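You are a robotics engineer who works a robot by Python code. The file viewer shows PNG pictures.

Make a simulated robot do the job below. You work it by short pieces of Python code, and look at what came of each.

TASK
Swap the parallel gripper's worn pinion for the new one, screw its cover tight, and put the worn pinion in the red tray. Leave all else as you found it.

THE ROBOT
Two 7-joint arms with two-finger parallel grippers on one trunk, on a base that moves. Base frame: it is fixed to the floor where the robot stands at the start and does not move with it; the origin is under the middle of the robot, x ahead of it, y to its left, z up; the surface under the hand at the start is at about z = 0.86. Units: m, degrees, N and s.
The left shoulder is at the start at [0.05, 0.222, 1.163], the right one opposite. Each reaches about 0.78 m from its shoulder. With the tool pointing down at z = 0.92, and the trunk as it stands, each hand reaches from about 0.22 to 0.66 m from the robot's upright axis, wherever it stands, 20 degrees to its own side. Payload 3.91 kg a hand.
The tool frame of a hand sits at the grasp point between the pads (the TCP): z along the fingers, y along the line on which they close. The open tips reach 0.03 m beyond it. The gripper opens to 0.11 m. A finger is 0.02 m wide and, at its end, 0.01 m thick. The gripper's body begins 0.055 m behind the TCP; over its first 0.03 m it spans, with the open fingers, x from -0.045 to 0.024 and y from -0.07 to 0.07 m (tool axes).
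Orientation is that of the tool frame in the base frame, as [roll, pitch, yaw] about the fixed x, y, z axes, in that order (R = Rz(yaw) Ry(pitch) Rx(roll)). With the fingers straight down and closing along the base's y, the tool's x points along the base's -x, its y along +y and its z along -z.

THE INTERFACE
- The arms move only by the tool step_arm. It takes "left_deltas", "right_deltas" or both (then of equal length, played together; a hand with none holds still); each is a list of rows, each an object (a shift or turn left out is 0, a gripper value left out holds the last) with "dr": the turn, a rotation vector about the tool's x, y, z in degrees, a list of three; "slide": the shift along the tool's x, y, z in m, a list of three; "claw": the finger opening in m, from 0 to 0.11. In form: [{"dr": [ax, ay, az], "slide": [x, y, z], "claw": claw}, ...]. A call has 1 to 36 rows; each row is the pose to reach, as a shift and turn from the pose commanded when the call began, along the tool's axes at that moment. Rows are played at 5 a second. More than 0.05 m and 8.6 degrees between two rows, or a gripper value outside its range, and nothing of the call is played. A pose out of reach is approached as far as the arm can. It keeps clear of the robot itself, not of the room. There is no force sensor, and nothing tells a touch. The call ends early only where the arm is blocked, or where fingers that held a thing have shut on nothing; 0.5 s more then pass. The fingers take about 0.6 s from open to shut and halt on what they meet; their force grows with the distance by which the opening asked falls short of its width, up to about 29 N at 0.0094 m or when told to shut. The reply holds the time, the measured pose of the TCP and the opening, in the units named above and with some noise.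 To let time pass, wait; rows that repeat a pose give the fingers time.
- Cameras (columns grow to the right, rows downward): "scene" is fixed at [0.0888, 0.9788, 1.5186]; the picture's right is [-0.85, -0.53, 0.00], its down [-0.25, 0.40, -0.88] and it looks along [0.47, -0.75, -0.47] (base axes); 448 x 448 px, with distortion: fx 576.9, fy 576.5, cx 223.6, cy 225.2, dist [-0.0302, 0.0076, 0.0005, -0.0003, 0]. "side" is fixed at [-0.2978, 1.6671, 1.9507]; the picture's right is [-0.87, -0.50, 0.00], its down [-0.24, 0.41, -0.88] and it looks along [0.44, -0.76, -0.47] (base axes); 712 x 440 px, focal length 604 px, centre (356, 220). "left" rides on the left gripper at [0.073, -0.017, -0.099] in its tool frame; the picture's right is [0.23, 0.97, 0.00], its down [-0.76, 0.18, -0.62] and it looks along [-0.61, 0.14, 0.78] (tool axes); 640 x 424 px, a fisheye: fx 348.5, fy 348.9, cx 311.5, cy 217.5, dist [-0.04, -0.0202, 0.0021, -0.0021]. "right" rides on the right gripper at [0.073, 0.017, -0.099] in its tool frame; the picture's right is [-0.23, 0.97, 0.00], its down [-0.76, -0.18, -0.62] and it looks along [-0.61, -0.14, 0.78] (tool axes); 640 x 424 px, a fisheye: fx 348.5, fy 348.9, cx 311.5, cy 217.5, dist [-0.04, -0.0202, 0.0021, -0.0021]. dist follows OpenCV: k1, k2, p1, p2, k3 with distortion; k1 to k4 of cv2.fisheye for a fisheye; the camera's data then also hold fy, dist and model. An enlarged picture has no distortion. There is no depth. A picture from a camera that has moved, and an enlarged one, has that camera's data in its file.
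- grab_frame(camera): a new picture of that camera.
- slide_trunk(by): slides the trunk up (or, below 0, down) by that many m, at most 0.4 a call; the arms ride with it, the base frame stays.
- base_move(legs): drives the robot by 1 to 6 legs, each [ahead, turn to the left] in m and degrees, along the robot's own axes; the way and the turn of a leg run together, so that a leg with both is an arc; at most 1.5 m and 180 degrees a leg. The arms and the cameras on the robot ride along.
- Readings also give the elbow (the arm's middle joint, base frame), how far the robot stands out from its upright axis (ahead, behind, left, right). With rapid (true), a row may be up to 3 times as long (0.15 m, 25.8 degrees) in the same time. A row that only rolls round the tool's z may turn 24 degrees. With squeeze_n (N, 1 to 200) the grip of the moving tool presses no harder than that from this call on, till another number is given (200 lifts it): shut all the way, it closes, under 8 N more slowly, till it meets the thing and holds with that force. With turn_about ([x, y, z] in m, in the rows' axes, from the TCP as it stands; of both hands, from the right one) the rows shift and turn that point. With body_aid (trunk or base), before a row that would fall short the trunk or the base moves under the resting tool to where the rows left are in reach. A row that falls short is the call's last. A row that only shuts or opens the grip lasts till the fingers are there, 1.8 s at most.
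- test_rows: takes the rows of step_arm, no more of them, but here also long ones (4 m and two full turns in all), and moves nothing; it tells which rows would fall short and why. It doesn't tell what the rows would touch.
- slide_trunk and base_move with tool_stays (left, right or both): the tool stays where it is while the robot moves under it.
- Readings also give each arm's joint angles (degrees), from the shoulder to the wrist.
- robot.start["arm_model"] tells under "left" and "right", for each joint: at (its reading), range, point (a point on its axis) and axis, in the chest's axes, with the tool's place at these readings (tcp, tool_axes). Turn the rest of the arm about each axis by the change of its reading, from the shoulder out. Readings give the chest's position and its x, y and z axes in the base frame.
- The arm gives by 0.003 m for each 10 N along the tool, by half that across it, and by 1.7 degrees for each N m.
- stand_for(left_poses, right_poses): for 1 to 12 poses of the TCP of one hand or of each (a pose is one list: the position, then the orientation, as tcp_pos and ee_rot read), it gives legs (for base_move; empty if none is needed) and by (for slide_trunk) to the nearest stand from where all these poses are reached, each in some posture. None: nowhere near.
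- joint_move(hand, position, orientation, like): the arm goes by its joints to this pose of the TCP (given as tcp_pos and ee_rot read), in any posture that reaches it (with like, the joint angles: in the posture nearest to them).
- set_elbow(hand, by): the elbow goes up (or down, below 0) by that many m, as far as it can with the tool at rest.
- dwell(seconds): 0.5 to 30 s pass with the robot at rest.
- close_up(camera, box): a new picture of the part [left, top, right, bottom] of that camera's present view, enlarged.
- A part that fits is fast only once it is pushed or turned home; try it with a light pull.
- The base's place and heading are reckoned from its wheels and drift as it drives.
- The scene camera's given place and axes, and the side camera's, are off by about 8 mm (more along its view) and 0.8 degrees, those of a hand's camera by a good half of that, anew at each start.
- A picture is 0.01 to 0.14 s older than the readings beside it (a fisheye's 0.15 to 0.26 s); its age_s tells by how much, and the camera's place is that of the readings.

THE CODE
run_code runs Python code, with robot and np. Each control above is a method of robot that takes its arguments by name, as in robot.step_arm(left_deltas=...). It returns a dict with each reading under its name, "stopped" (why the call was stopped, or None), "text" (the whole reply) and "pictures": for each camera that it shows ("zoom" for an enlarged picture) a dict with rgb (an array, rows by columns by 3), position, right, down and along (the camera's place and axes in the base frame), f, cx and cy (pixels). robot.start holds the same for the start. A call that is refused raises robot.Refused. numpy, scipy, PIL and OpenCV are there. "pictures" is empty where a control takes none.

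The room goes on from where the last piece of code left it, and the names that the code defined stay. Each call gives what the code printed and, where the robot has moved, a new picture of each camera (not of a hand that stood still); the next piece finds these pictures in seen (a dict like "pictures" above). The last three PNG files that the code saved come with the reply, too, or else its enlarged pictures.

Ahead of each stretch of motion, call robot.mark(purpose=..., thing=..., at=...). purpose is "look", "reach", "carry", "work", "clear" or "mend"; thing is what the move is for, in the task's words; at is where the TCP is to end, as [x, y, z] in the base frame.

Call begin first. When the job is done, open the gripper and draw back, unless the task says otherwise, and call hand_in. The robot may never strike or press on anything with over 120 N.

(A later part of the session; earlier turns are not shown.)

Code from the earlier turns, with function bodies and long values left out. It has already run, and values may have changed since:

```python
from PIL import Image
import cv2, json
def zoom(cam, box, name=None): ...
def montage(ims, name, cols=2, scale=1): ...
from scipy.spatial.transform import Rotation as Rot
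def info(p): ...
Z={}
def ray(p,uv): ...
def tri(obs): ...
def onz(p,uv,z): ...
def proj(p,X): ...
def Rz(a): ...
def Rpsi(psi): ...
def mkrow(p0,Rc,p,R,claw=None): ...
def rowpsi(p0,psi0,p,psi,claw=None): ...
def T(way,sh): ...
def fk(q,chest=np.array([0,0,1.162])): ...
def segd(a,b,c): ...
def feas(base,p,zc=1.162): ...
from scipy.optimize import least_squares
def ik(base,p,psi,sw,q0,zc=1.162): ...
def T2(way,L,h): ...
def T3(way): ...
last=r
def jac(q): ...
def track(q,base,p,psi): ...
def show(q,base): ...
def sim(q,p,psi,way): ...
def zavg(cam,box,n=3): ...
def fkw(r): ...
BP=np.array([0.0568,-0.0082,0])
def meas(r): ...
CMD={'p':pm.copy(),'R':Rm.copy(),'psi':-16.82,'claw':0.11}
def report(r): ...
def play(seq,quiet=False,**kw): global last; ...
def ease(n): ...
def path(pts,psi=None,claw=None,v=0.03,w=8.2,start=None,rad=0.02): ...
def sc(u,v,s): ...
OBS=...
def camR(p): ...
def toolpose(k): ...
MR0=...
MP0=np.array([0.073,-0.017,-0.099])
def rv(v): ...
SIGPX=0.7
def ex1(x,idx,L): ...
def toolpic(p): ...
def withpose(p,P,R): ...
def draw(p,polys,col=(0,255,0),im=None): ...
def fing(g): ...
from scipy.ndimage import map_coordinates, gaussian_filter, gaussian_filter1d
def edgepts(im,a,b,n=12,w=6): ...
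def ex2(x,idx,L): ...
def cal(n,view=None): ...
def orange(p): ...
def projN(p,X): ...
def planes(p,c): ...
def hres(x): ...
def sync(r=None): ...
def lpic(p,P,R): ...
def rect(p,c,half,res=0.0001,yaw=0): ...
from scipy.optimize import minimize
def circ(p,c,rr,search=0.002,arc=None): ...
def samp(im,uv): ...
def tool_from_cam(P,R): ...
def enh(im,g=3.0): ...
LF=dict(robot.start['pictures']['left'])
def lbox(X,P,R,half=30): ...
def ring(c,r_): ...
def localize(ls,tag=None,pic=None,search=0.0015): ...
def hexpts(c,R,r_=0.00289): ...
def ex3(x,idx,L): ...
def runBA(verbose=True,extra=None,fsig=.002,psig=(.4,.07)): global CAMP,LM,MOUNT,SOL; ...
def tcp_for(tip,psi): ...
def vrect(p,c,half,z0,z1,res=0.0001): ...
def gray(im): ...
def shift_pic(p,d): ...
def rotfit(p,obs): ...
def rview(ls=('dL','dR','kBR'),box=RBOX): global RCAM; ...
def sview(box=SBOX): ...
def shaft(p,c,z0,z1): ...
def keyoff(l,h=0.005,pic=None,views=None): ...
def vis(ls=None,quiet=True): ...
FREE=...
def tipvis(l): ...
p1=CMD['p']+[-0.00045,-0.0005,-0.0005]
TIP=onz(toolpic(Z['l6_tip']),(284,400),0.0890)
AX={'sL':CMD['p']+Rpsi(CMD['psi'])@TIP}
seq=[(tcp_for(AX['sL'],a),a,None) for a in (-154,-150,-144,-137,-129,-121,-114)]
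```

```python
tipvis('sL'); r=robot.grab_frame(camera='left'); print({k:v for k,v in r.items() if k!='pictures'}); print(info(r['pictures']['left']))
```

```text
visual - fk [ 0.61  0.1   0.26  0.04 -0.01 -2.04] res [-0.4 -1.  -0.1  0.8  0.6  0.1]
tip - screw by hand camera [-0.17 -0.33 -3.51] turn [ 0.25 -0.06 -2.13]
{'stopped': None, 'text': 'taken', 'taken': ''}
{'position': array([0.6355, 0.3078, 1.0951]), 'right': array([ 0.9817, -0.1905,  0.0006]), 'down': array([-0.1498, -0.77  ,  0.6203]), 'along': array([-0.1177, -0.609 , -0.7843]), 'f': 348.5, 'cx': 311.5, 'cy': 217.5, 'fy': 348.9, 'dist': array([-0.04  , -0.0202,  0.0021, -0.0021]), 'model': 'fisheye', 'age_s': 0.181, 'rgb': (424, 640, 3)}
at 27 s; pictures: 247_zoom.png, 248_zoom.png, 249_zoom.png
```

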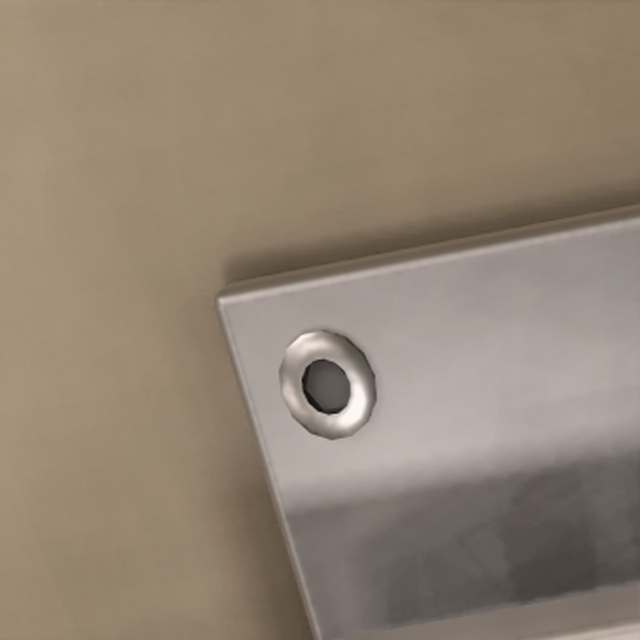

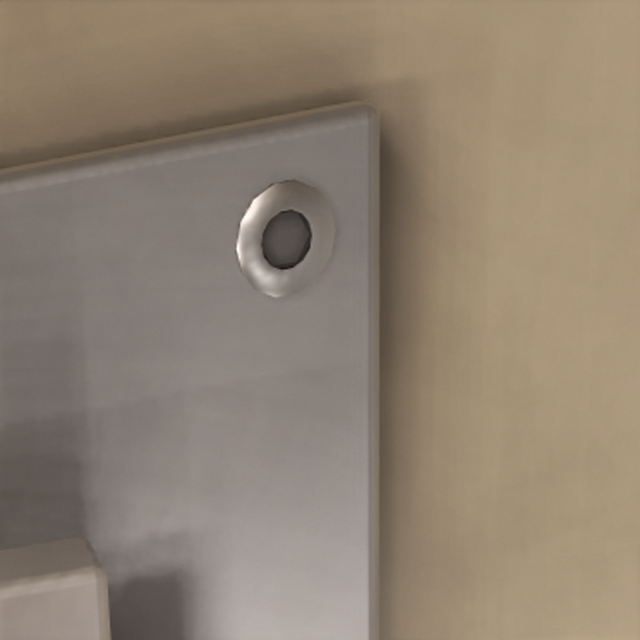

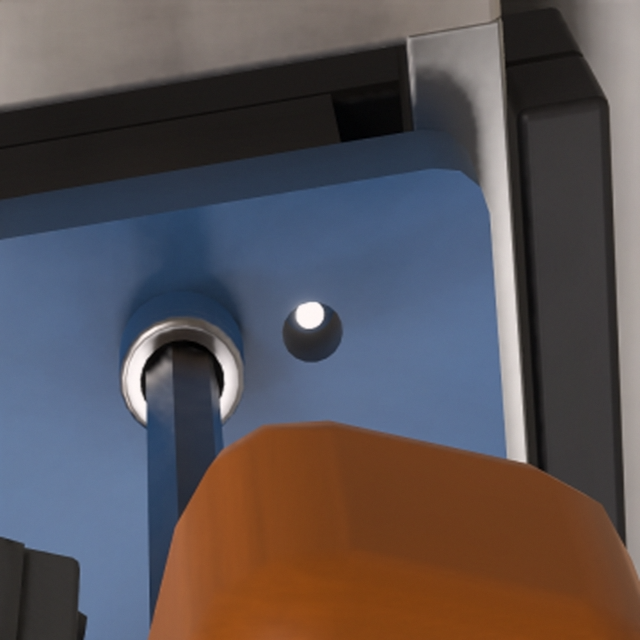

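```python
def laststep(pts,start,psi=None,**k):
    s=path(pts,psi=psi,start=start,**k); return np.r_[(s[-1][0]-s[-2][0])*1000,0,0,s[-1][1]-s[-2][1]]
LAG={'3':laststep([[0.655,0.285,1.045]],([0.5339,0.221,1.0303],-16.82,0),87.3),
     '4':laststep([[0.6823,0.3574,1.03],[0.6823,0.3574,0.9549]],([0.6559,0.285,1.044],87.5,0),86,v=0.022,rad=0.025),
     '6':laststep([[0,0,0.062]],([0,0,0],0,0),v=0.02),'7':laststep([[0,0,-0.017]],([0,0,0],0,0),v=0.008)}
print(LAG)
def runBA(verbose=True,extra=None,fsig=.0005,psig=(.4,.07)):
    global LM,CAMP,MOUNT,SOL
    names=sorted({l for _,_,o in OBS.values() for l in o})
    views=sorted({(c,k) for c,k,_ in OBS.values()})
    nom={}
    for n,(c,k,_) in OBS.items(): nom[(c,k)]=toolpose(k) if c=='left' else (np.array(Z[n]['position']),camR(Z[n]))
    idx={}; sig=[]
    def add(n,s): idx[n]=slice(len(sig),len(sig)+len(s)); sig.extend(s)
    add('mL',[4,4,4,.45,.45,.45]); add('mR',[4,4,4,.45,.45,.45]); add('o0',[2,2,.6]); add('o1',[1,1,.3]); add('fs',[fsig]*3)
    for k in LAG: add('lag'+k,[.15])
    for v in views: add(v,[10,10,15,.8,.8,.8] if v[0]=='scene' else [psig[0]]*3+[psig[1]]*3 if v[0]=='left' else [1,1,1,.1,.1,.1])
    npar=len(sig); sig=np.array(sig); x0=list(np.zeros(npar))
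    for l in names: x0+=list(1000*LM[l])
    def cams(x):
        out={}
        for v in views:
            c,k=v; P,R=nom[v]; d=x[idx[v]]
            if c=='left' and k in LAG: d=d-LAG[k]*(0.22+x[idx['lag'+k]])
            P=P+d[:3]/1000 if c=='left' else P+R@d[:3]/1000; R=rv(d[3:])@R
            if c=='left': m=x[idx['mL']]; P=P+R@(MP0+m[:3]/1000); R=R@MR0@rv(m[3:])
            if c=='right': m=x[idx['mR']]; P=P+R@m[:3]/1000; R=R@rv(m[3:])
            for o in {'0':['o0','o1'],'1':['o1']}.get(k,[]):
                e=x[idx[o]]; P=Rz(e[2])@(P-BP)+BP+[e[0]/1000,e[1]/1000,0]; R=Rz(e[2])@R
            out[v]=(P,R,1+x[idx['fs']][['left','right','scene'].index(c)])
        return out
    def res(x,pr=False):
        C=cams(x); L={l:x[npar+3*i:npar+3*i+3]/1000 for i,l in enumerate(names)}; out=[x[:npar]/sig]
        for n,(c,k,o) in OBS.items():
            P,R,fs=C[(c,k)]; p=Z[n]; s=''
            for l,uv in o.items():
                v=R.T@(L[l]-P); e=p['f']*fs*v[:2]/v[2]+[p['cx'],p['cy']]-uv; out.append(e/(1.5 if l in('key5','hold','new','h1','h2') else SIGPX))
        for grp in ([l for l in names if l[0] in 'gk' and l[1] in 'FB'],['sL','sR'],['dL','dR'],['h1','h2']):
            zz=np.array([L[l][2] for l in grp]); out.append((zz-zz.mean())/0.00005)
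        if extra: out.append(extra(x,idx,L))
        return np.concatenate(out)
    s=least_squares(res,np.array(x0),x_scale='jac'); x=s.x
    cov=np.sqrt(np.diag(np.linalg.inv(s.jac.T@s.jac)))
    LM.update({l:x[npar+3*i:npar+3*i+3]/1000 for i,l in enumerate(names)}); CAMP=cams(x); m=x[idx['mL']]; MOUNT=(MP0+m[:3]/1000,MR0@rv(m[3:])); SOL={k:x[v] for k,v in idx.items()}
    d=lambda a,b:round(float(np.linalg.norm(LM[a]-LM[b])*1000),2)
    print('cost',s.cost,'dims',d('gFL','gFR'),d('gFL','gBL'),d('kFR','kBR'),d('kFR','kFL'),d('sL','sR'),d('h1','h2'),'fs',SOL['fs'],'mount',MOUNT[0],m[3:])
    if verbose:
        for k,v in idx.items(): print(k,np.round(x[v],3),'+-',np.round(cov[v],3))
        for i,l in enumerate(names): print(l,LM[l],np.round(cov[npar+3*i:npar+3*i+3],2))
runBA(1,ex3)
Pt,Rt=toolpose('6'); sp=cal('s6_key',('scene',''))
X,e=tri([(sp,(226,328.5)),(lpic(Z['l6_tip'],Pt,Rt),(287,396))]); print(X,e,Rt.T@(X-Pt))
RCAM=cal('r7',('right','2')); rview(); 
for z in (0.0885,0.089,0.0895): print(onz(toolpic(Z['l6_tip']),(284,400),z))
tipvis('sL'); keyoff('sL',0.002); Image.fromarray(np.zeros((8,8,3),np.uint8)).save('m1.png')
```

```text
{'3': array([2.6245, 1.387 , 0.3186, 0.    , 0.    , 2.2565]), '4': array([ 0.    ,  0.    , -5.9008,  0.    ,  0.    , -0.0607]), '6': array([0.    , 0.    , 4.4286, 0.    , 0.    , 0.    ]), '7': array([ 0.    ,  0.    , -2.4792,  0.    ,  0.    ,  0.    ])}
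cost 36.00319317977184 dims 154.09 94.08 183.99 59.07 68.09 40.0 fs [-0.0002 -0.0001  0.    ] mount [ 0.068  -0.0189 -0.0972] [-0.2578 -0.0412  0.3024]
mL [-4.966 -1.92   1.832 -0.258 -0.041  0.302] +- [0.292 0.256 0.492 0.058 0.083 0.103]
mR [ 2.548 -0.639 -4.601 -0.114 -0.752 -0.14 ] +- [1.265 1.258 1.167 0.125 0.125 0.128]
o0 [ 0.229 -0.479 -0.488] +- [0.814 0.974 0.095]
o1 [ 0.038  0.085 -0.394] +- [0.554 0.674 0.068]
fs [-0. -0.  0.] +- [0. 0. 0.]
lag3 [-0.042] +- [0.039]
lag4 [-0.088] +- [0.077]
lag6 [0.161] +- [0.092]
lag7 [-0.11] +- [0.118]
('left', '0') [ 0.015  0.052  0.265  0.003 -0.021 -0.008] +- [0.384 0.385 0.32  0.055 0.065 0.063]
('left', '1') [-0.003  0.033  0.728  0.06  -0.019 -0.024] +- [0.372 0.38  0.232 0.057 0.064 0.061]
('left', '2') [ 0.017 -0.384 -0.204 -0.01  -0.017 -0.013] +- [0.35  0.344 0.225 0.052 0.063 0.045]
('left', '3') [-0.09  -0.042 -0.131 -0.074 -0.021  0.009] +- [0.254 0.251 0.28  0.061 0.055 0.068]
('left', '4') [ 0.31   0.166 -0.123  0.006 -0.061  0.049] +- [0.262 0.264 0.369 0.059 0.058 0.045]
('left', '6') [-0.489  0.076 -0.258  0.004  0.012  0.006] +- [0.271 0.274 0.352 0.06  0.06  0.043]
('left', '7') [ 0.208  0.072 -0.315 -0.023  0.01  -0.025] +- [0.346 0.347 0.3   0.059 0.064 0.043]
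('right', '0') [-0.44   0.191 -0.137 -0.04  -0.017  0.01 ] +- [0.826 0.815 0.813 0.083 0.089 0.084]
('right', '2') [ 0.6   -0.23  -0.151  0.011  0.016 -0.028] +- [0.824 0.814 0.817 0.084 0.088 0.083]
('scene', '') [-12.858  -8.892  21.287  -0.407   0.065  -0.658] +- [2.387 1.949 2.521 0.083 0.105 0.132]
dL [0.6318 0.2338 0.906 ] [0.24 0.24 0.76]
dR [0.6056 0.1675 0.9061] [0.34 0.34 0.76]
gBL [0.6713 0.2739 0.8668] [0.28 0.27 0.84]
gBR [0.6598 0.1201 0.8668] [0.43 0.47 0.84]
gFL [0.5775 0.281  0.8668] [0.24 0.23 0.84]
gFR [0.5659 0.1274 0.8668] [0.44 0.47 0.84]
h1 [ 0.6019 -0.0236  0.8715] [0.7  0.81 0.86]
h2 [0.6049 0.0163 0.8715] [0.63 0.71 0.85]
hold [0.6823 0.3561 0.9096] [0.33 0.36 0.85]
kBL [0.7147 0.3834 0.8668] [0.4  0.41 0.84]
kBR [0.7102 0.3245 0.8668] [0.33 0.32 0.84]
kFL [0.5311 0.3974 0.8668] [0.39 0.41 0.84]
kFR [0.5267 0.3385 0.8668] [0.33 0.32 0.84]
key5 [0.6828 0.3565 0.9813] [0.34 0.44 0.72]
new [0.556  0.3659 0.8952] [0.33 0.33 0.8 ]
sL [0.6214 0.2345 0.9116] [0.24 0.24 0.75]
sR [0.6161 0.1666 0.9116] [0.32 0.34 0.74]
worn [0.6187 0.2005 0.9144] [0.3  0.29 0.75]
[0.6832 0.3572 0.9283] [0.2, 0.2] [ 0.0004 -0.0005  0.0882]
[ 0.     -0.0005  0.0885]
[-0.0002 -0.0005  0.089 ]
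[-0.0003 -0.0004  0.0895]
 visual - fk [ 0.33  0.06  0.2   0.05  0.01 -2.09] res [-0.2 -1.3 -0.4  0.6  0.6  0.5]
tip - screw by hand camera [-0.24 -0.48 -4.27] turn [ 0.27 -0.04 -2.19]
key - screw mm [-0.29  0.2 ] lat [np.float64(0.13), np.float64(-0.35)] widths [np.float64(5.8), np.float64(4.9)] sd [np.float64(0.02), np.float64(0.18)]
at 27 s; pictures: m1.png
```

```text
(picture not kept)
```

```python
oldtip=TIP.copy(); TIP=onz(toolpic(Z['l6_tip']),(284,400),0.0882)
AX['sL']=CMD['p']+Rpsi(CMD['psi'])@TIP; print(TIP,(AX['sL']-LM['sL'])*1000)
def angs(a,b,w=23.5):
    n=1
    while True:
        v=np.minimum(np.minimum(np.arange(n)+0.8,np.arange(n)[::-1]+0.5),2.0); u=np.cumsum(v)/v.sum()
        if np.diff(np.r_[0,u]).max()*abs(b-a)<=w: return a+(b-a)*u
        n+=1
PITCH=0.001
def turnseq(ax,a,b,pitch=None,w=23.5):
    pitch=PITCH if pitch is None else pitch
    return [(tcp_for(ax+[0,0,(t-a)/360*pitch],t),t,None) for t in angs(a,b,w)]
robot.mark(purpose='work',thing='unscrew the left cover screw',at=tcp_for(AX['sL'],105).tolist())
seq=turnseq(AX['sL'],-114,105)
try:
    r=play(seq); RAPID=False
except robot.Refused as e:
    print('refused',e)
keyoff('sL',0.002,pic='m1.png')
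```

```text
[ 0.0001 -0.0006  0.0882] [-0.8379 -0.371  -4.1563]
t 29.6 cmd [0.62   0.2341 0.9963] 105.0 | fk-cmd mm [0.51 0.09 0.98] deg [ 0.19 -0.18  0.03] | read-cmd [ 2.2 -0.5  0.8] gap 0.0174
   q [-31.7, 93.7, 33.6, 97.5, 93.1, -91.4, 144.5] elbow [0.384, 0.4025, 1.1787] chest [0.0565, -0.0075, 1.1626] trunk [-0.404, 0.078] stopped: None
key - screw mm [-0.51 -0.49] lat [np.float64(0.7), np.float64(-0.1)] widths [np.float64(4.9), np.float64(5.75)] sd [np.float64(0.13), np.float64(0.21)]
at 30 s; pictures: scene, left, side, m1.png
```

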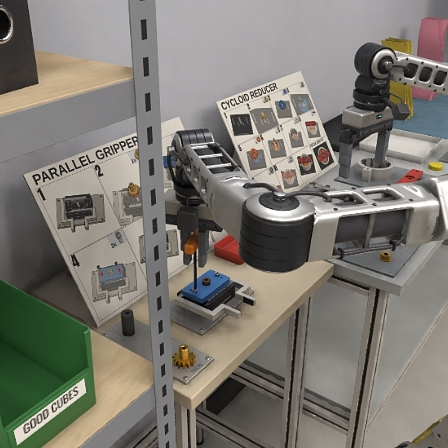

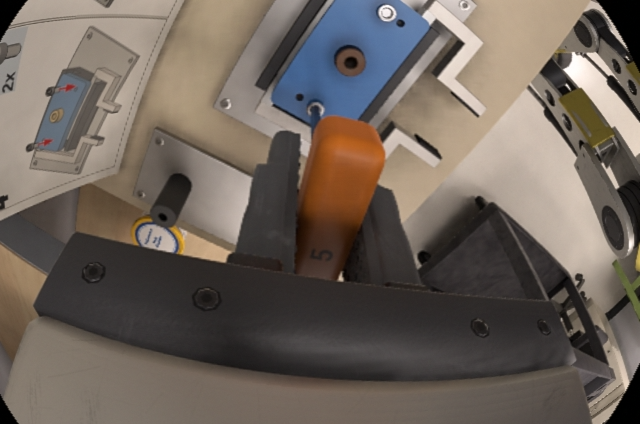

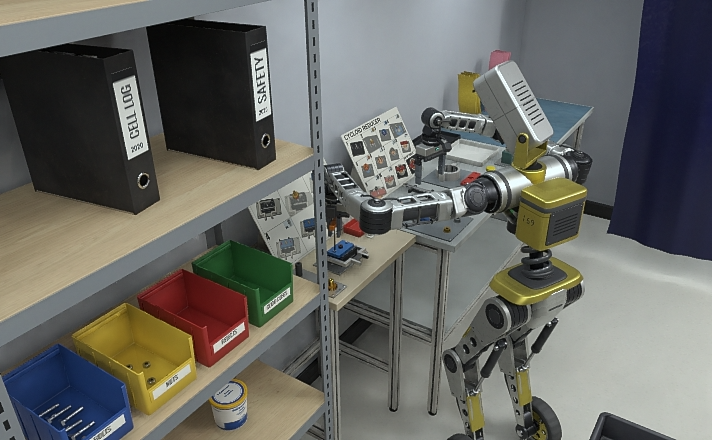

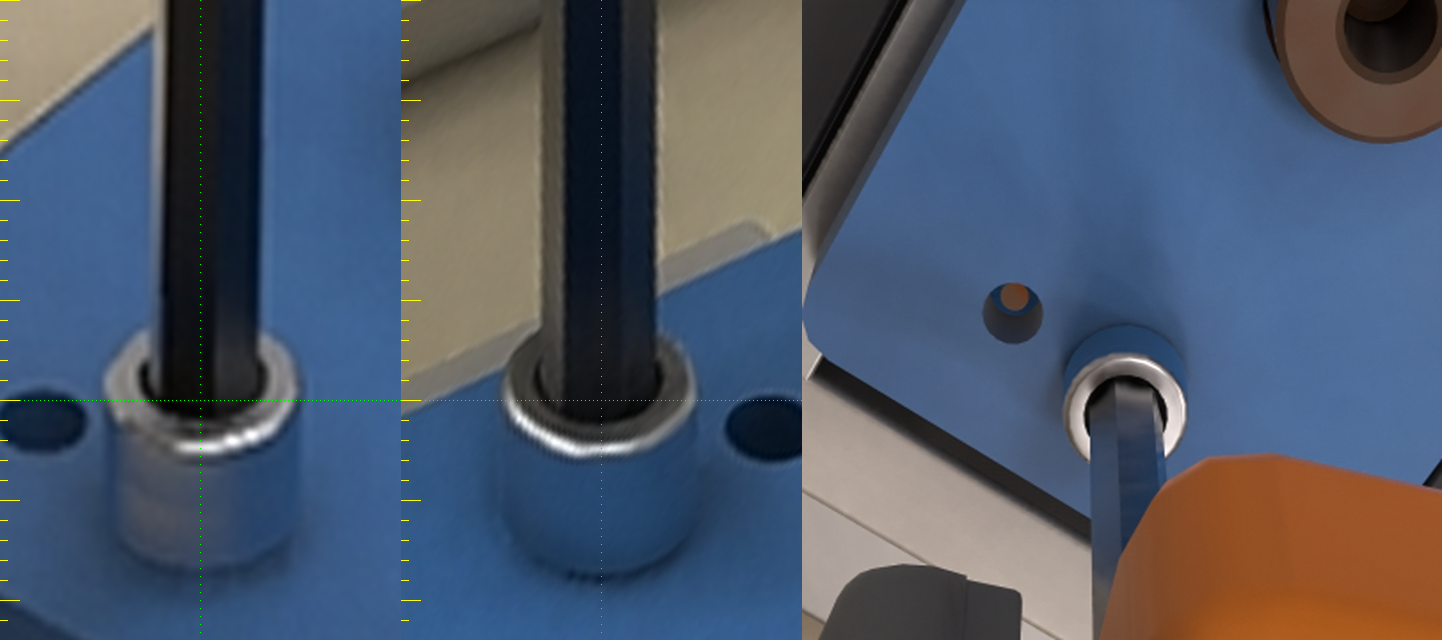

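```python
H={'sL':259/360*PITCH,'sR':0.0}          # height of each head above its tight place
XY={'sL':AX['sL'][:2]+[0.0002,0.0001]}
def at(l,dz): return np.array([XY[l][0],XY[l][1],LM[l][2]+H[l]+dz])
def backseq(l,a,b,ease_off):
    s=[(tcp_for(at(l,-0.002),a+ease_off),a+ease_off,None),(tcp_for(at(l,0.002),a+ease_off),a+ease_off,None),(tcp_for(at(l,0.0035),a+ease_off),a+ease_off,None)]
    t=angs(a+ease_off,b); 
    s+=[(tcp_for(at(l,0.0035-0.0012*(i/(len(t)-1))**3),x),x,None) for i,x in enumerate(t)]
    return s+[(tcp_for(at(l,0.002),b),b,None)]
r=play(backseq('sL',105,-198,-2))
keyoff('sL',0.004,pic='m1.png')
Pt,Rt=vis(); print('tip',(Pt+Rt@TIP-LM['sL'])*1000,Rot.from_matrix(Rt@Rpsi(CMD['psi']).T).as_rotvec(degrees=True))
def hexview(l,name='m2.png'):
    c=LM[l]+[0,0,H[l]]; P,R=meas(last); ims=[]
    for p in (lpic(zavg('left',[285,75,345,135],2),P,R),rview(),sview()):
        im=rect(p,c-[0,0,0.0004],0.006,0.00003); a=np.radians(CMD['psi']+90+np.arange(0,360,60))
        for t in a: cv2.line(im,(int(200-130*np.sin(t)),int(200-130*np.cos(t))),(int(200-190*np.sin(t)),int(200-190*np.cos(t))),(0,255,0),1,cv2.LINE_AA)
        ims.append(im)
    montage(ims,name,cols=3)
hexview('sL')
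```

```text
t 33.6 cmd [0.6205 0.2338 1.0025] -198 | fk-cmd mm [ 0.23 -0.6   0.6 ] deg [ 0.15 -0.11  0.05] | read-cmd [ 1.1 -0.3  0.5] gap 0.0174
   q [-32.7, 94.0, 35.5, 97.3, 93.5, -92.3, -158.4] elbow [0.3866, 0.4002, 1.1811] chest [0.0565, -0.0076, 1.162] trunk [-0.404, 0.078] stopped: None
key - screw mm [ 0.47 -1.19] lat [np.float64(0.3), np.float64(1.1)] widths [np.float64(5.0), np.float64(4.9)] sd [np.float64(0.02), np.float64(0.31)]
 visual - fk [ 0.51  0.7  -0.98  0.03  0.06  0.07] res [-1.  -0.4  0.   0.   0.2 -1.2 -0.2  0.  -0.3  0.3  1.1  0.1 -0.3 -0.4  0.5  1.2]
tip [0.1766 0.1045 2.344 ] [ 0.1812 -0.0479  0.1167]
at 34 s; pictures: scene, left, side, m1.png, m2.png
```

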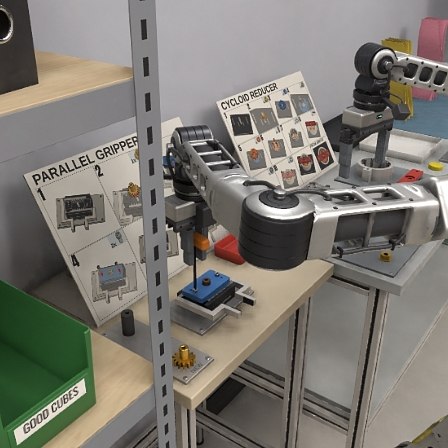

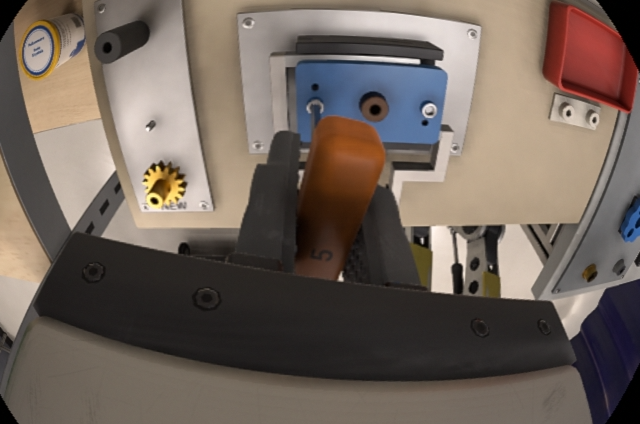

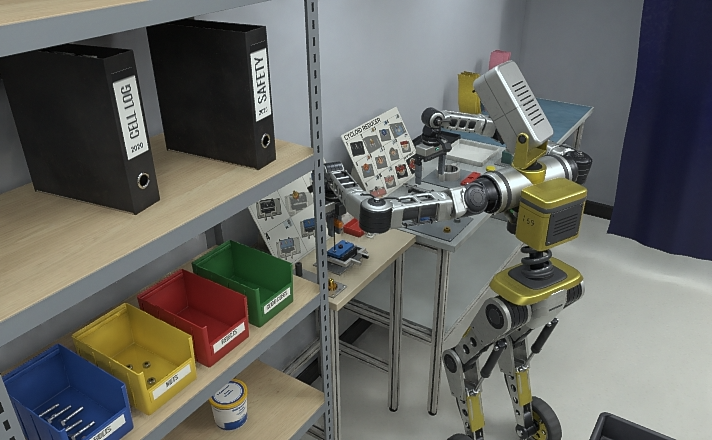

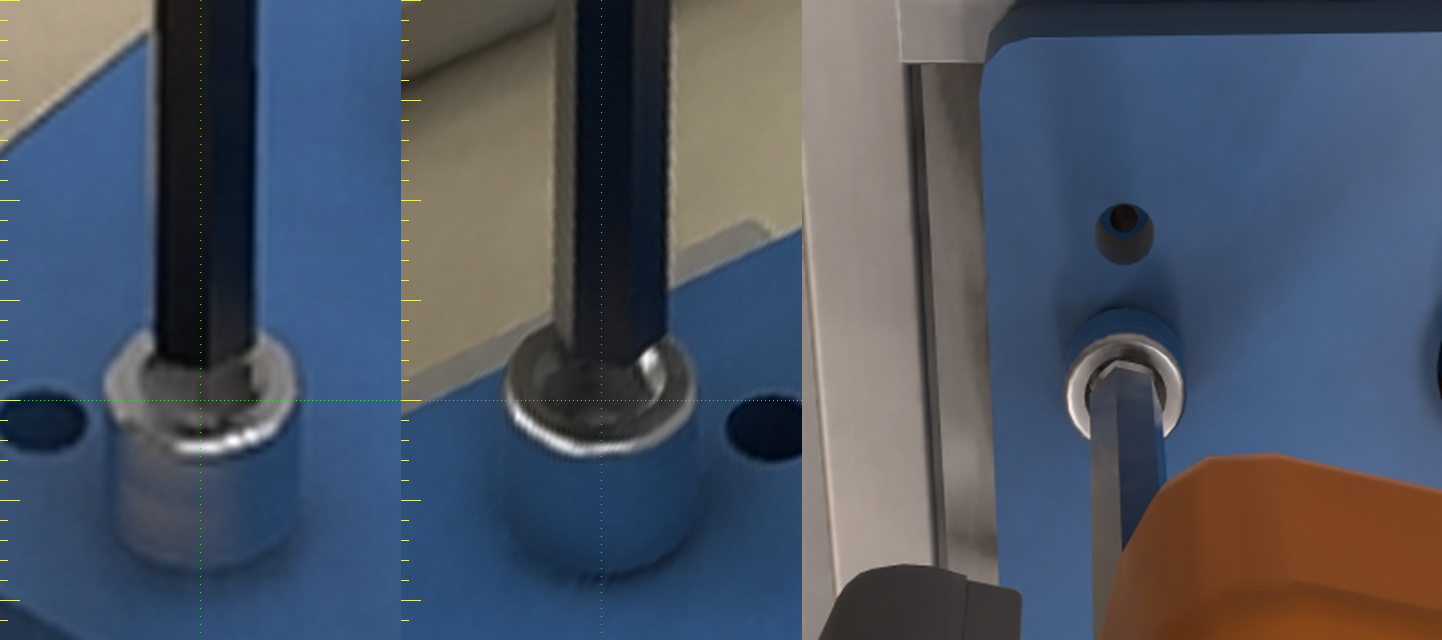

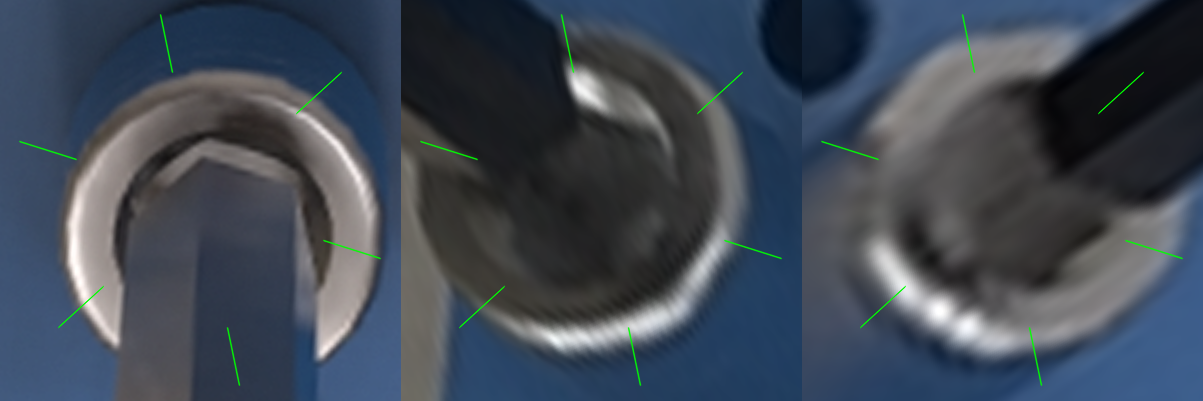

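```python
def shaft(p,c,z0,z1):
    im,e,s,zs=vrect(p,c,0.007,z0,z1,0.00005); im=gaussian_filter1d(im.astype(float),10,axis=0)[::10]
    a=np.radians(CMD['psi']+90+np.arange(0,360,60)); W=2*2.87*np.max(np.cos(a)*e[0]+np.sin(a)*e[1])/0.05
    g=np.linalg.norm(gaussian_filter1d(im,2,axis=1,order=1),axis=2); cen=[]
    for row in np.sqrt(g):
        best=max(((row[:-w]*row[w:]).max(),(row[:-w]*row[w:]).argmax()+w/2,w) for w in range(int(W-5),int(W+4))); cen.append((s[0]+best[1]*0.00005,best[2]*0.05))
    cen=np.array(cen); return e,np.median(cen[:,0]),np.median(cen[:,1]),cen[:,0].std()
def head(l,views,h0,span=0.002,xy=False):
    """place of the head's top ring against its tight place: grey ring on a blue ground"""
    ims=[]
    for p in views:
        f=gaussian_filter(p['rgb'].astype(float),(.6,.6,0)); ims.append(np.clip((f[...,2]-f[...,0])/(f[...,2]+f[...,0]+10),0,.3)[...,None])
    def score(x):
        t=0; c=LM[l]+x/1000
        for p,im in zip(views,ims):
            d=c-p['position']; az=np.arctan2(d[1],d[0]); th=az+np.radians(np.r_[np.linspace(48,312,60)]); D=np.stack([np.cos(th),np.sin(th),0*th],-1); cc=c-[0,0,0.0003]
            t+=sum((samp(im,projN(p,cc+D*(0.0049+k)))-samp(im,projN(p,cc+D*(0.0049-k)))).mean() for k in (0.0002,0.0005))
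        return -t
    zs=h0*1000+np.arange(-span*1000,span*1000+.01,0.04); x=np.array([0,0,zs[np.argmin([score(np.array([0,0,z])) for z in zs])]])
    if xy: x=minimize(score,x,method='Nelder-Mead',options=dict(initial_simplex=np.vstack([x,x+0.3*np.eye(3)]))).x
    return x
print('tight refs',head('sL',[cal('Rs_grip')],0),head('sR',[cal('Rs_grip')],0),head('sL',[cal('Rs_grip'),cal('r2_grip')],0,xy=True),head('sR',[cal('Rs_grip'),cal('r2_grip')],0,xy=True))
def look(l,pic='m1.png'):
    vs=(sview(),rview()); d=keyoff(l,H[l]+0.002,pic=pic,views=vs); h=head(l,vs[:1],H[l]); x=head(l,vs,H[l],xy=True); print('head height',round(h[2],2),'expected',round(H[l]*1000,2),'xyz',np.round(x,2)); return d,h[2]/1000,x/1000
d,h,x=look('sL')
def insert(l,psi,d=(0,0),gain=0.7):
    XY[l]=XY[l]-gain*np.array(d)
    r=play([(tcp_for(at(l,z),psi),psi,None) for z in (0.001,-0.001,-0.003,-0.0037)],quiet=True)
    e=(meas(r)[0]-CMD['p'])*1000; print('insert: fk-cmd',np.round(e,2),'gap',r['left_finger_gap']); return e[2]<1.7 and not r['stopped']
def stroke(l,a,b,lash=3):
    r=play(turnseq(at(l,-0.0037),a,b),quiet=True); H[l]+=(b-a-np.sign(b-a)*lash)/360*PITCH
    pm,Rm=meas(r); print('turn: fk-cmd',np.round((pm-CMD['p'])*1000,2),np.round(Rot.from_matrix(Rm@CMD['R'].T).as_rotvec(degrees=True),2),'gap',r['left_finger_gap'],'q',r['left_joint angles']); return not r['stopped']
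if insert('sL',-198,d) and stroke('sL',-198,105):
    play(backseq('sL',105,-198,-2)); d,h,x=look('sL')
```

```text
tight refs [0.   0.   0.24] [0.   0.   0.36] [-0.0096 -0.0646  0.322 ] [ 0.0226 -0.0423  0.3607]
key - screw mm [ 0.18 -0.79] lat [np.float64(0.3), np.float64(0.63)] widths [np.float64(5.0), np.float64(5.75)] sd [np.float64(0.03), np.float64(0.14)]
head height 0.88 expected 0.72 xyz [-0.09  0.09  1.01]
insert: fk-cmd [ 0.15 -0.56  1.12] gap 0.0174
turn: fk-cmd [ 0.69 -0.78  0.65] [ 0.09 -0.17 -0.3 ] gap 0.0174 q [-29.5, 94.0, 31.3, 97.4, 93.5, -91.2, 144.1]
t 41.7 cmd [0.6203 0.2343 1.0034] -198 | fk-cmd mm [ 0.27 -0.07  0.71] deg [ 0.24 -0.15  0.17] | read-cmd [-0.  -0.1 -1.1] gap 0.0174
   q [-29.8, 94.1, 32.6, 97.3, 93.6, -92.3, -158.4] elbow [0.3848, 0.4026, 1.18] chest [0.0564, -0.0075, 1.1621] trunk [-0.404, 0.078] stopped: None
key - screw mm [-0.14 -0.46] lat [np.float64(0.38), np.float64(0.17)] widths [np.float64(5.0), np.float64(5.75)] sd [np.float64(0.03), np.float64(0.08)]
head height 1.71 expected 1.55 xyz [-0.11  0.09  1.88]
at 42 s; pictures: scene, side, m1.png
```

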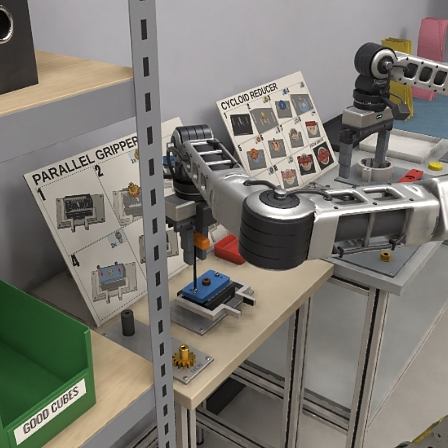

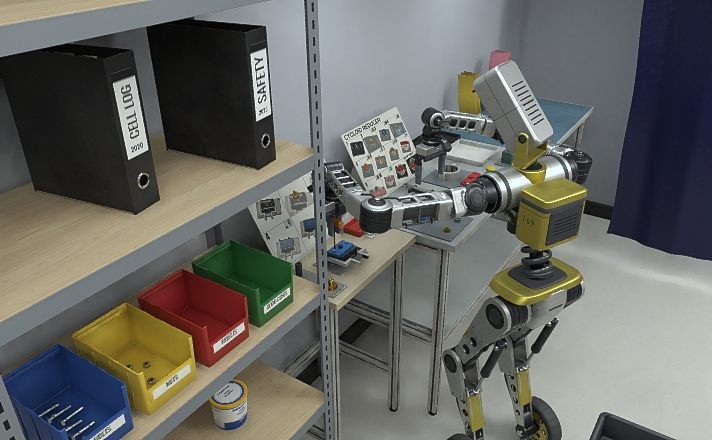

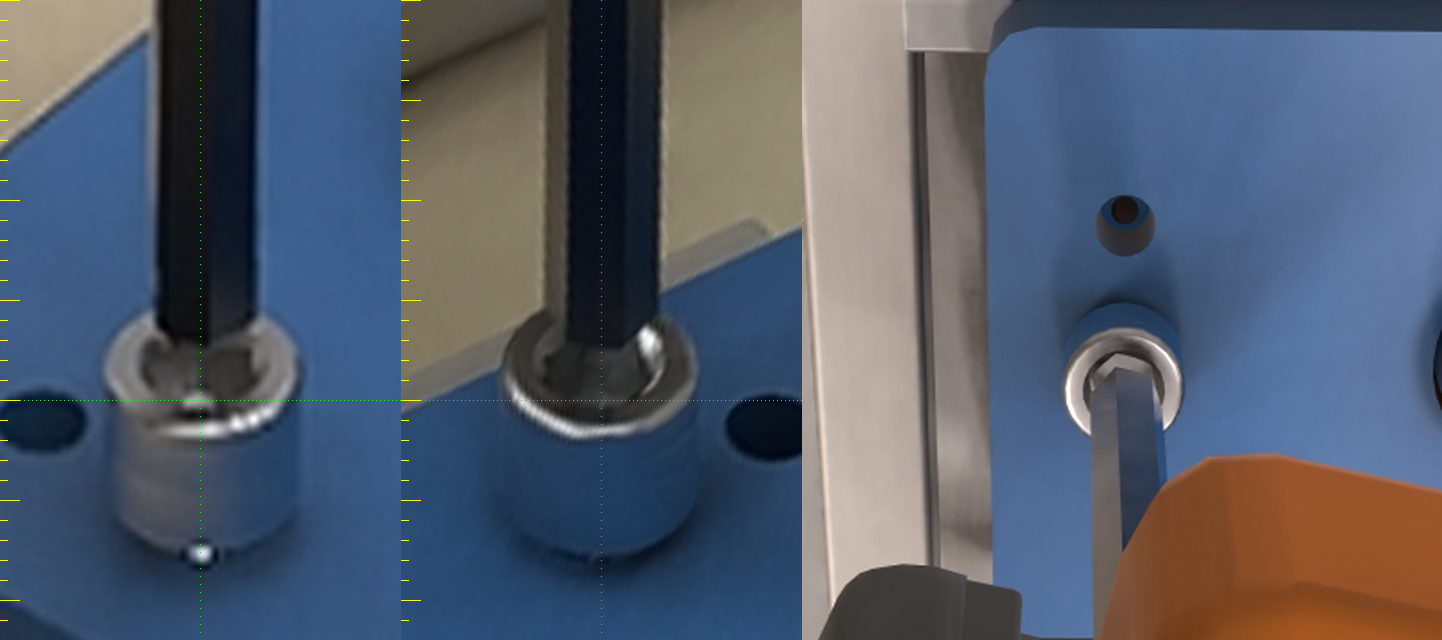

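```python
BIAS=np.array([-0.19,-0.25])
def unscrew(l,a,b,n,d):
    for i in range(n):
        if not insert(l,a,d-BIAS,0.5): print('not in'); return 'notin',d
        if not stroke(l,a,b): return 'stopped',d
        h=head(l,[sview()],H[l])[2]-0.17; print('  -> height',round(h,2),'expected',round(H[l]*1000,2))
        if h<H[l]*1000-0.3: keyoff(l,H[l],pic='m1.png'); return 'free?',d
        play(backseq(l,b,a,-2),quiet=True); d,h,x=look(l)
        if np.linalg.norm(d-BIAS)>0.9 if False else np.linalg.norm(d*1000-BIAS*1000)>0.9: return 'off',d
    return 'more',d
BIAS=BIAS/1000
st,d=unscrew('sL',-198,105,3,d); print(st,last['clock'])
```

```text
insert: fk-cmd [ 0.12 -0.32  0.77] gap 0.0174
turn: fk-cmd [ 0.22 -0.32  0.02] [ 0.11 -0.05 -0.03] gap 0.0174 q [-28.3, 94.0, 30.1, 97.4, 93.6, -91.3, 144.3]
  -> height 2.38 expected 2.39
key - screw mm [-0.34 -0.39] lat [np.float64(0.5), np.float64(-0.02)] widths [np.float64(5.0), np.float64(5.75)] sd [np.float64(0.02), np.float64(0.17)]
head height 2.55 expected 2.39 xyz [-0.14  0.11  2.71]
insert: fk-cmd [ 0.38 -0.71  0.29] gap 0.0174
turn: fk-cmd [ 0.6  -0.46  1.26] [ 0.02 -0.02 -0.39] gap 0.0174 q [-25.7, 94.5, 27.4, 97.2, 94.2, -91.1, 143.8]
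  -> height 3.17 expected 3.22
key - screw mm [-0.51  0.12] lat [np.float64(0.35), np.float64(-0.47)] widths [np.float64(5.0), np.float64(5.75)] sd [np.float64(0.03), np.float64(0.2)]
head height 3.34 expected 3.22 xyz [-0.06  0.07  3.52]
insert: fk-cmd [0.   0.18 0.44] gap 0.0174
turn: fk-cmd [-0.26  0.16  0.29] [-0.03 -0.06  0.17] gap 0.0174 q [-26.3, 94.0, 28.4, 97.4, 93.8, -91.5, 144.4]
  -> height 3.72 expected 4.05
key - screw mm [-0.76 -0.04] lat [np.float64(0.65), np.float64(-0.57)] widths [np.float64(5.1), np.float64(5.75)] sd [np.float64(0.06), np.float64(0.15)]
free? 62.9
at 63 s; pictures: scene, left, side, m1.png
```

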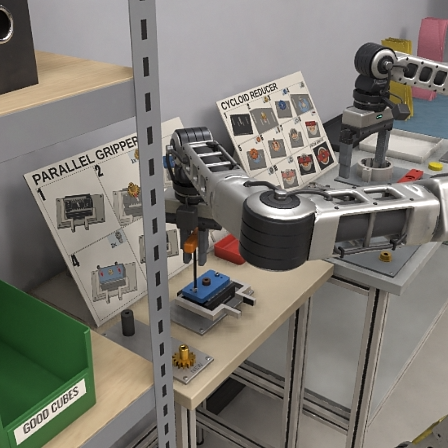

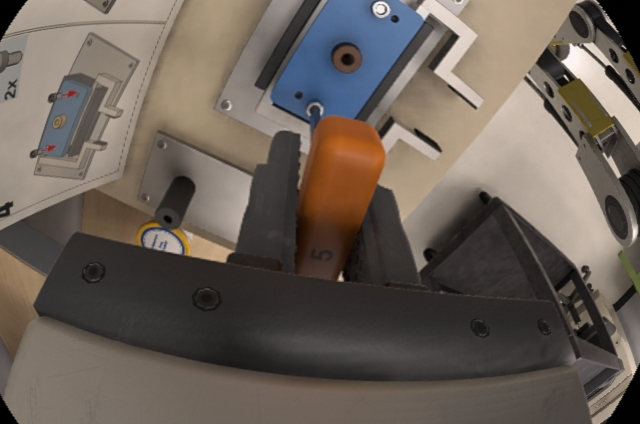

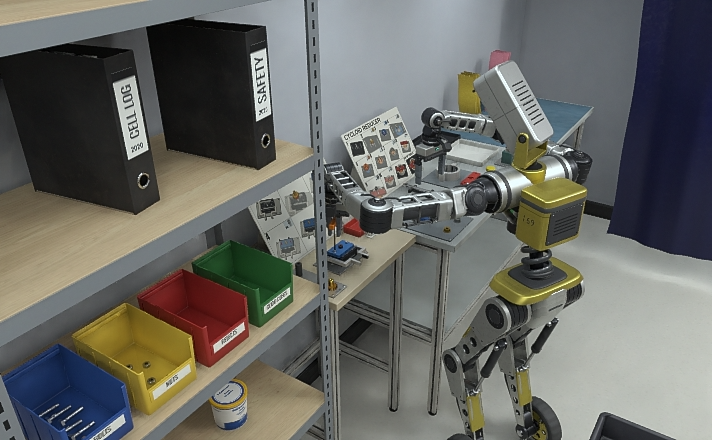

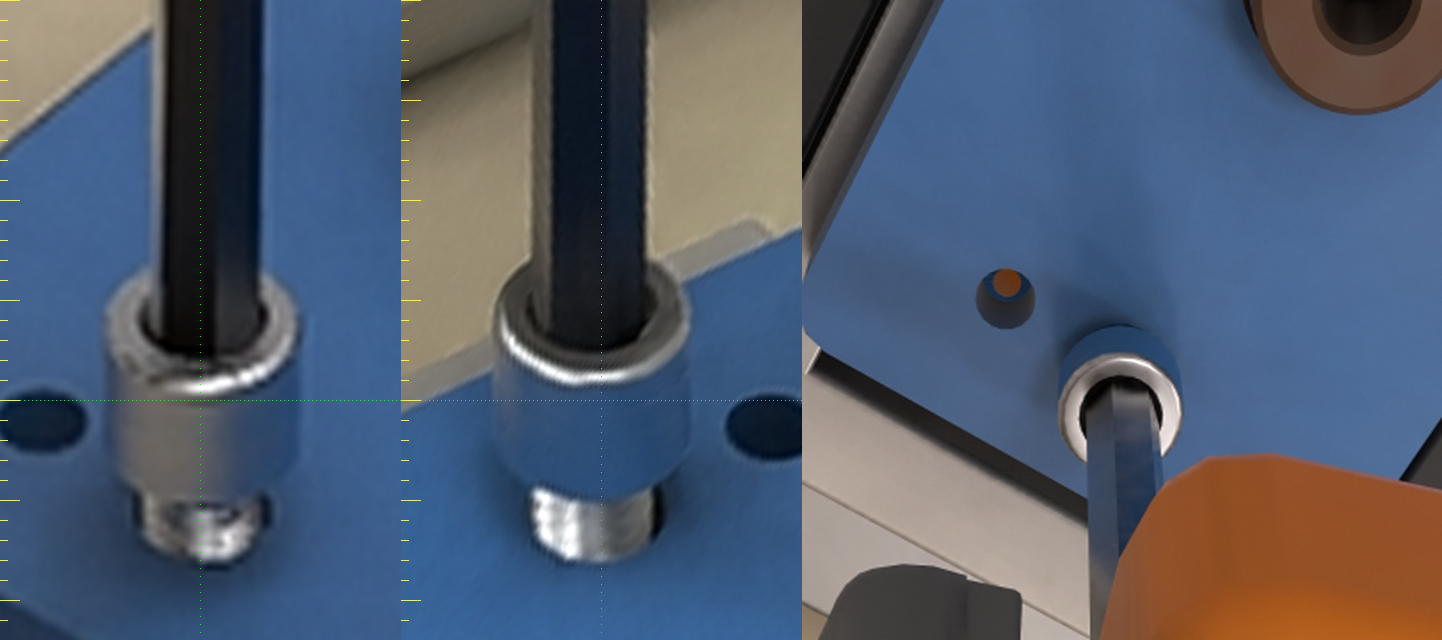

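```python
print(head('sL',(sview(),rview()),H['sL'],xy=True))
H['sL']=0.004
play(backseq('sL',105,-78,-2)); d,h,x=look('sL'); hexview('sL')
```

```text
[-0.3022  0.4191  4.3658]
t 65.8 cmd [0.6214 0.2348 1.0058] -78 | fk-cmd mm [ 0.39 -0.25  0.14] deg [ 0.11 -0.05  0.19] | read-cmd [ 1.4 -1.9  1. ] gap 0.0174
   q [-30.7, 94.3, 33.7, 96.8, 93.9, -92.5, -38.7] elbow [0.3862, 0.4011, 1.1831] chest [0.0579, -0.0084, 1.1617] trunk [-0.404, 0.078] stopped: None
key - screw mm [-0.4   0.83] lat [np.float64(-0.15), np.float64(-0.83)] widths [np.float64(5.0), np.float64(5.75)] sd [np.float64(0.06), np.float64(0.15)]
head height 4.16 expected 4.0 xyz [0.05 0.3  4.34]
at 66 s; pictures: scene, left, side, m1.png, m2.png
```

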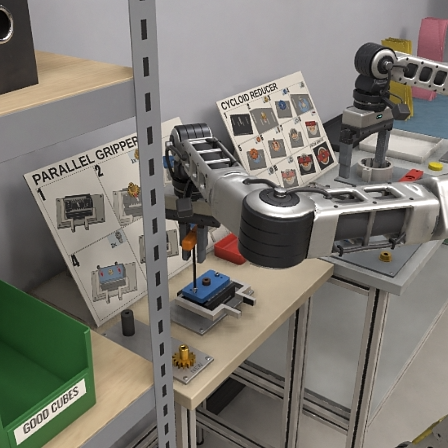

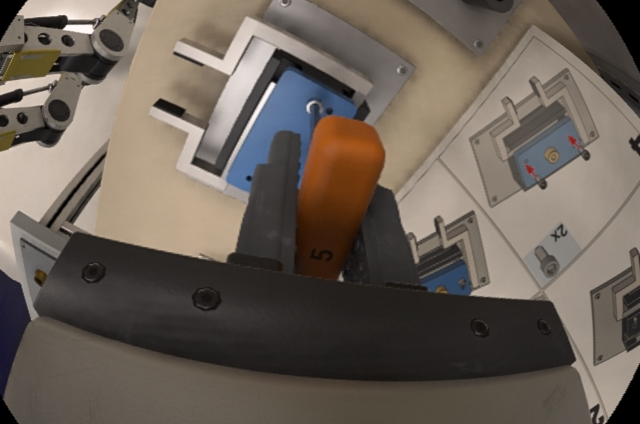

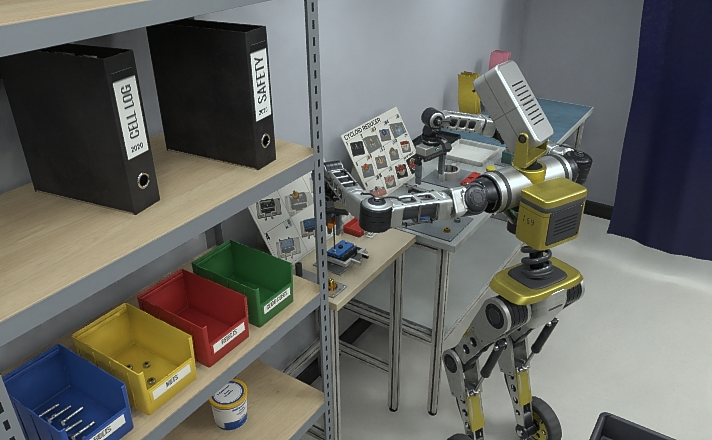

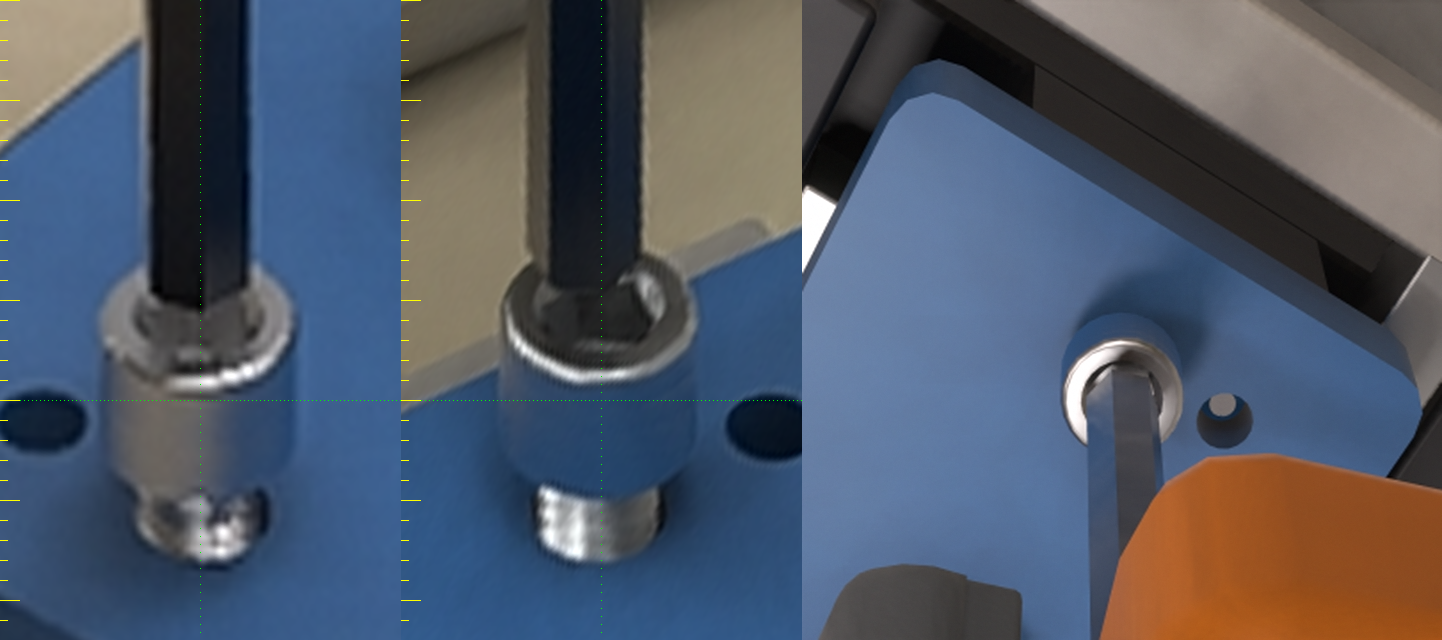

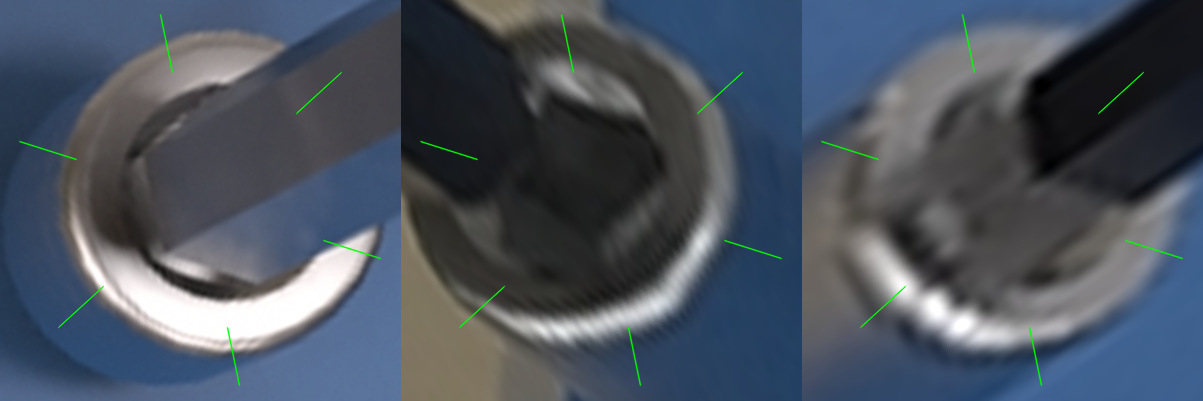

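```python
if insert('sL',-78,d-BIAS-x[:2],0.7):
    stroke('sL',-78,105); d,h,x=look('sL')
```

```text
insert: fk-cmd [0.5  0.48 0.5 ] gap 0.0174
turn: fk-cmd [ 0.76 -0.05  0.7 ] [-0.07  0.14 -0.18] gap 0.0174 q [-28.2, 94.5, 30.1, 96.9, 94.3, -91.4, 143.9]
key - screw mm [-0.25 -0.86] lat [np.float64(0.7), np.float64(0.33)] widths [np.float64(5.1), np.float64(5.8)] sd [np.float64(0.03), np.float64(0.17)]
head height 4.3 expected 4.5 xyz [-0.05 -0.24  4.34]
at 69 s; pictures: scene, left, side, m1.png
```

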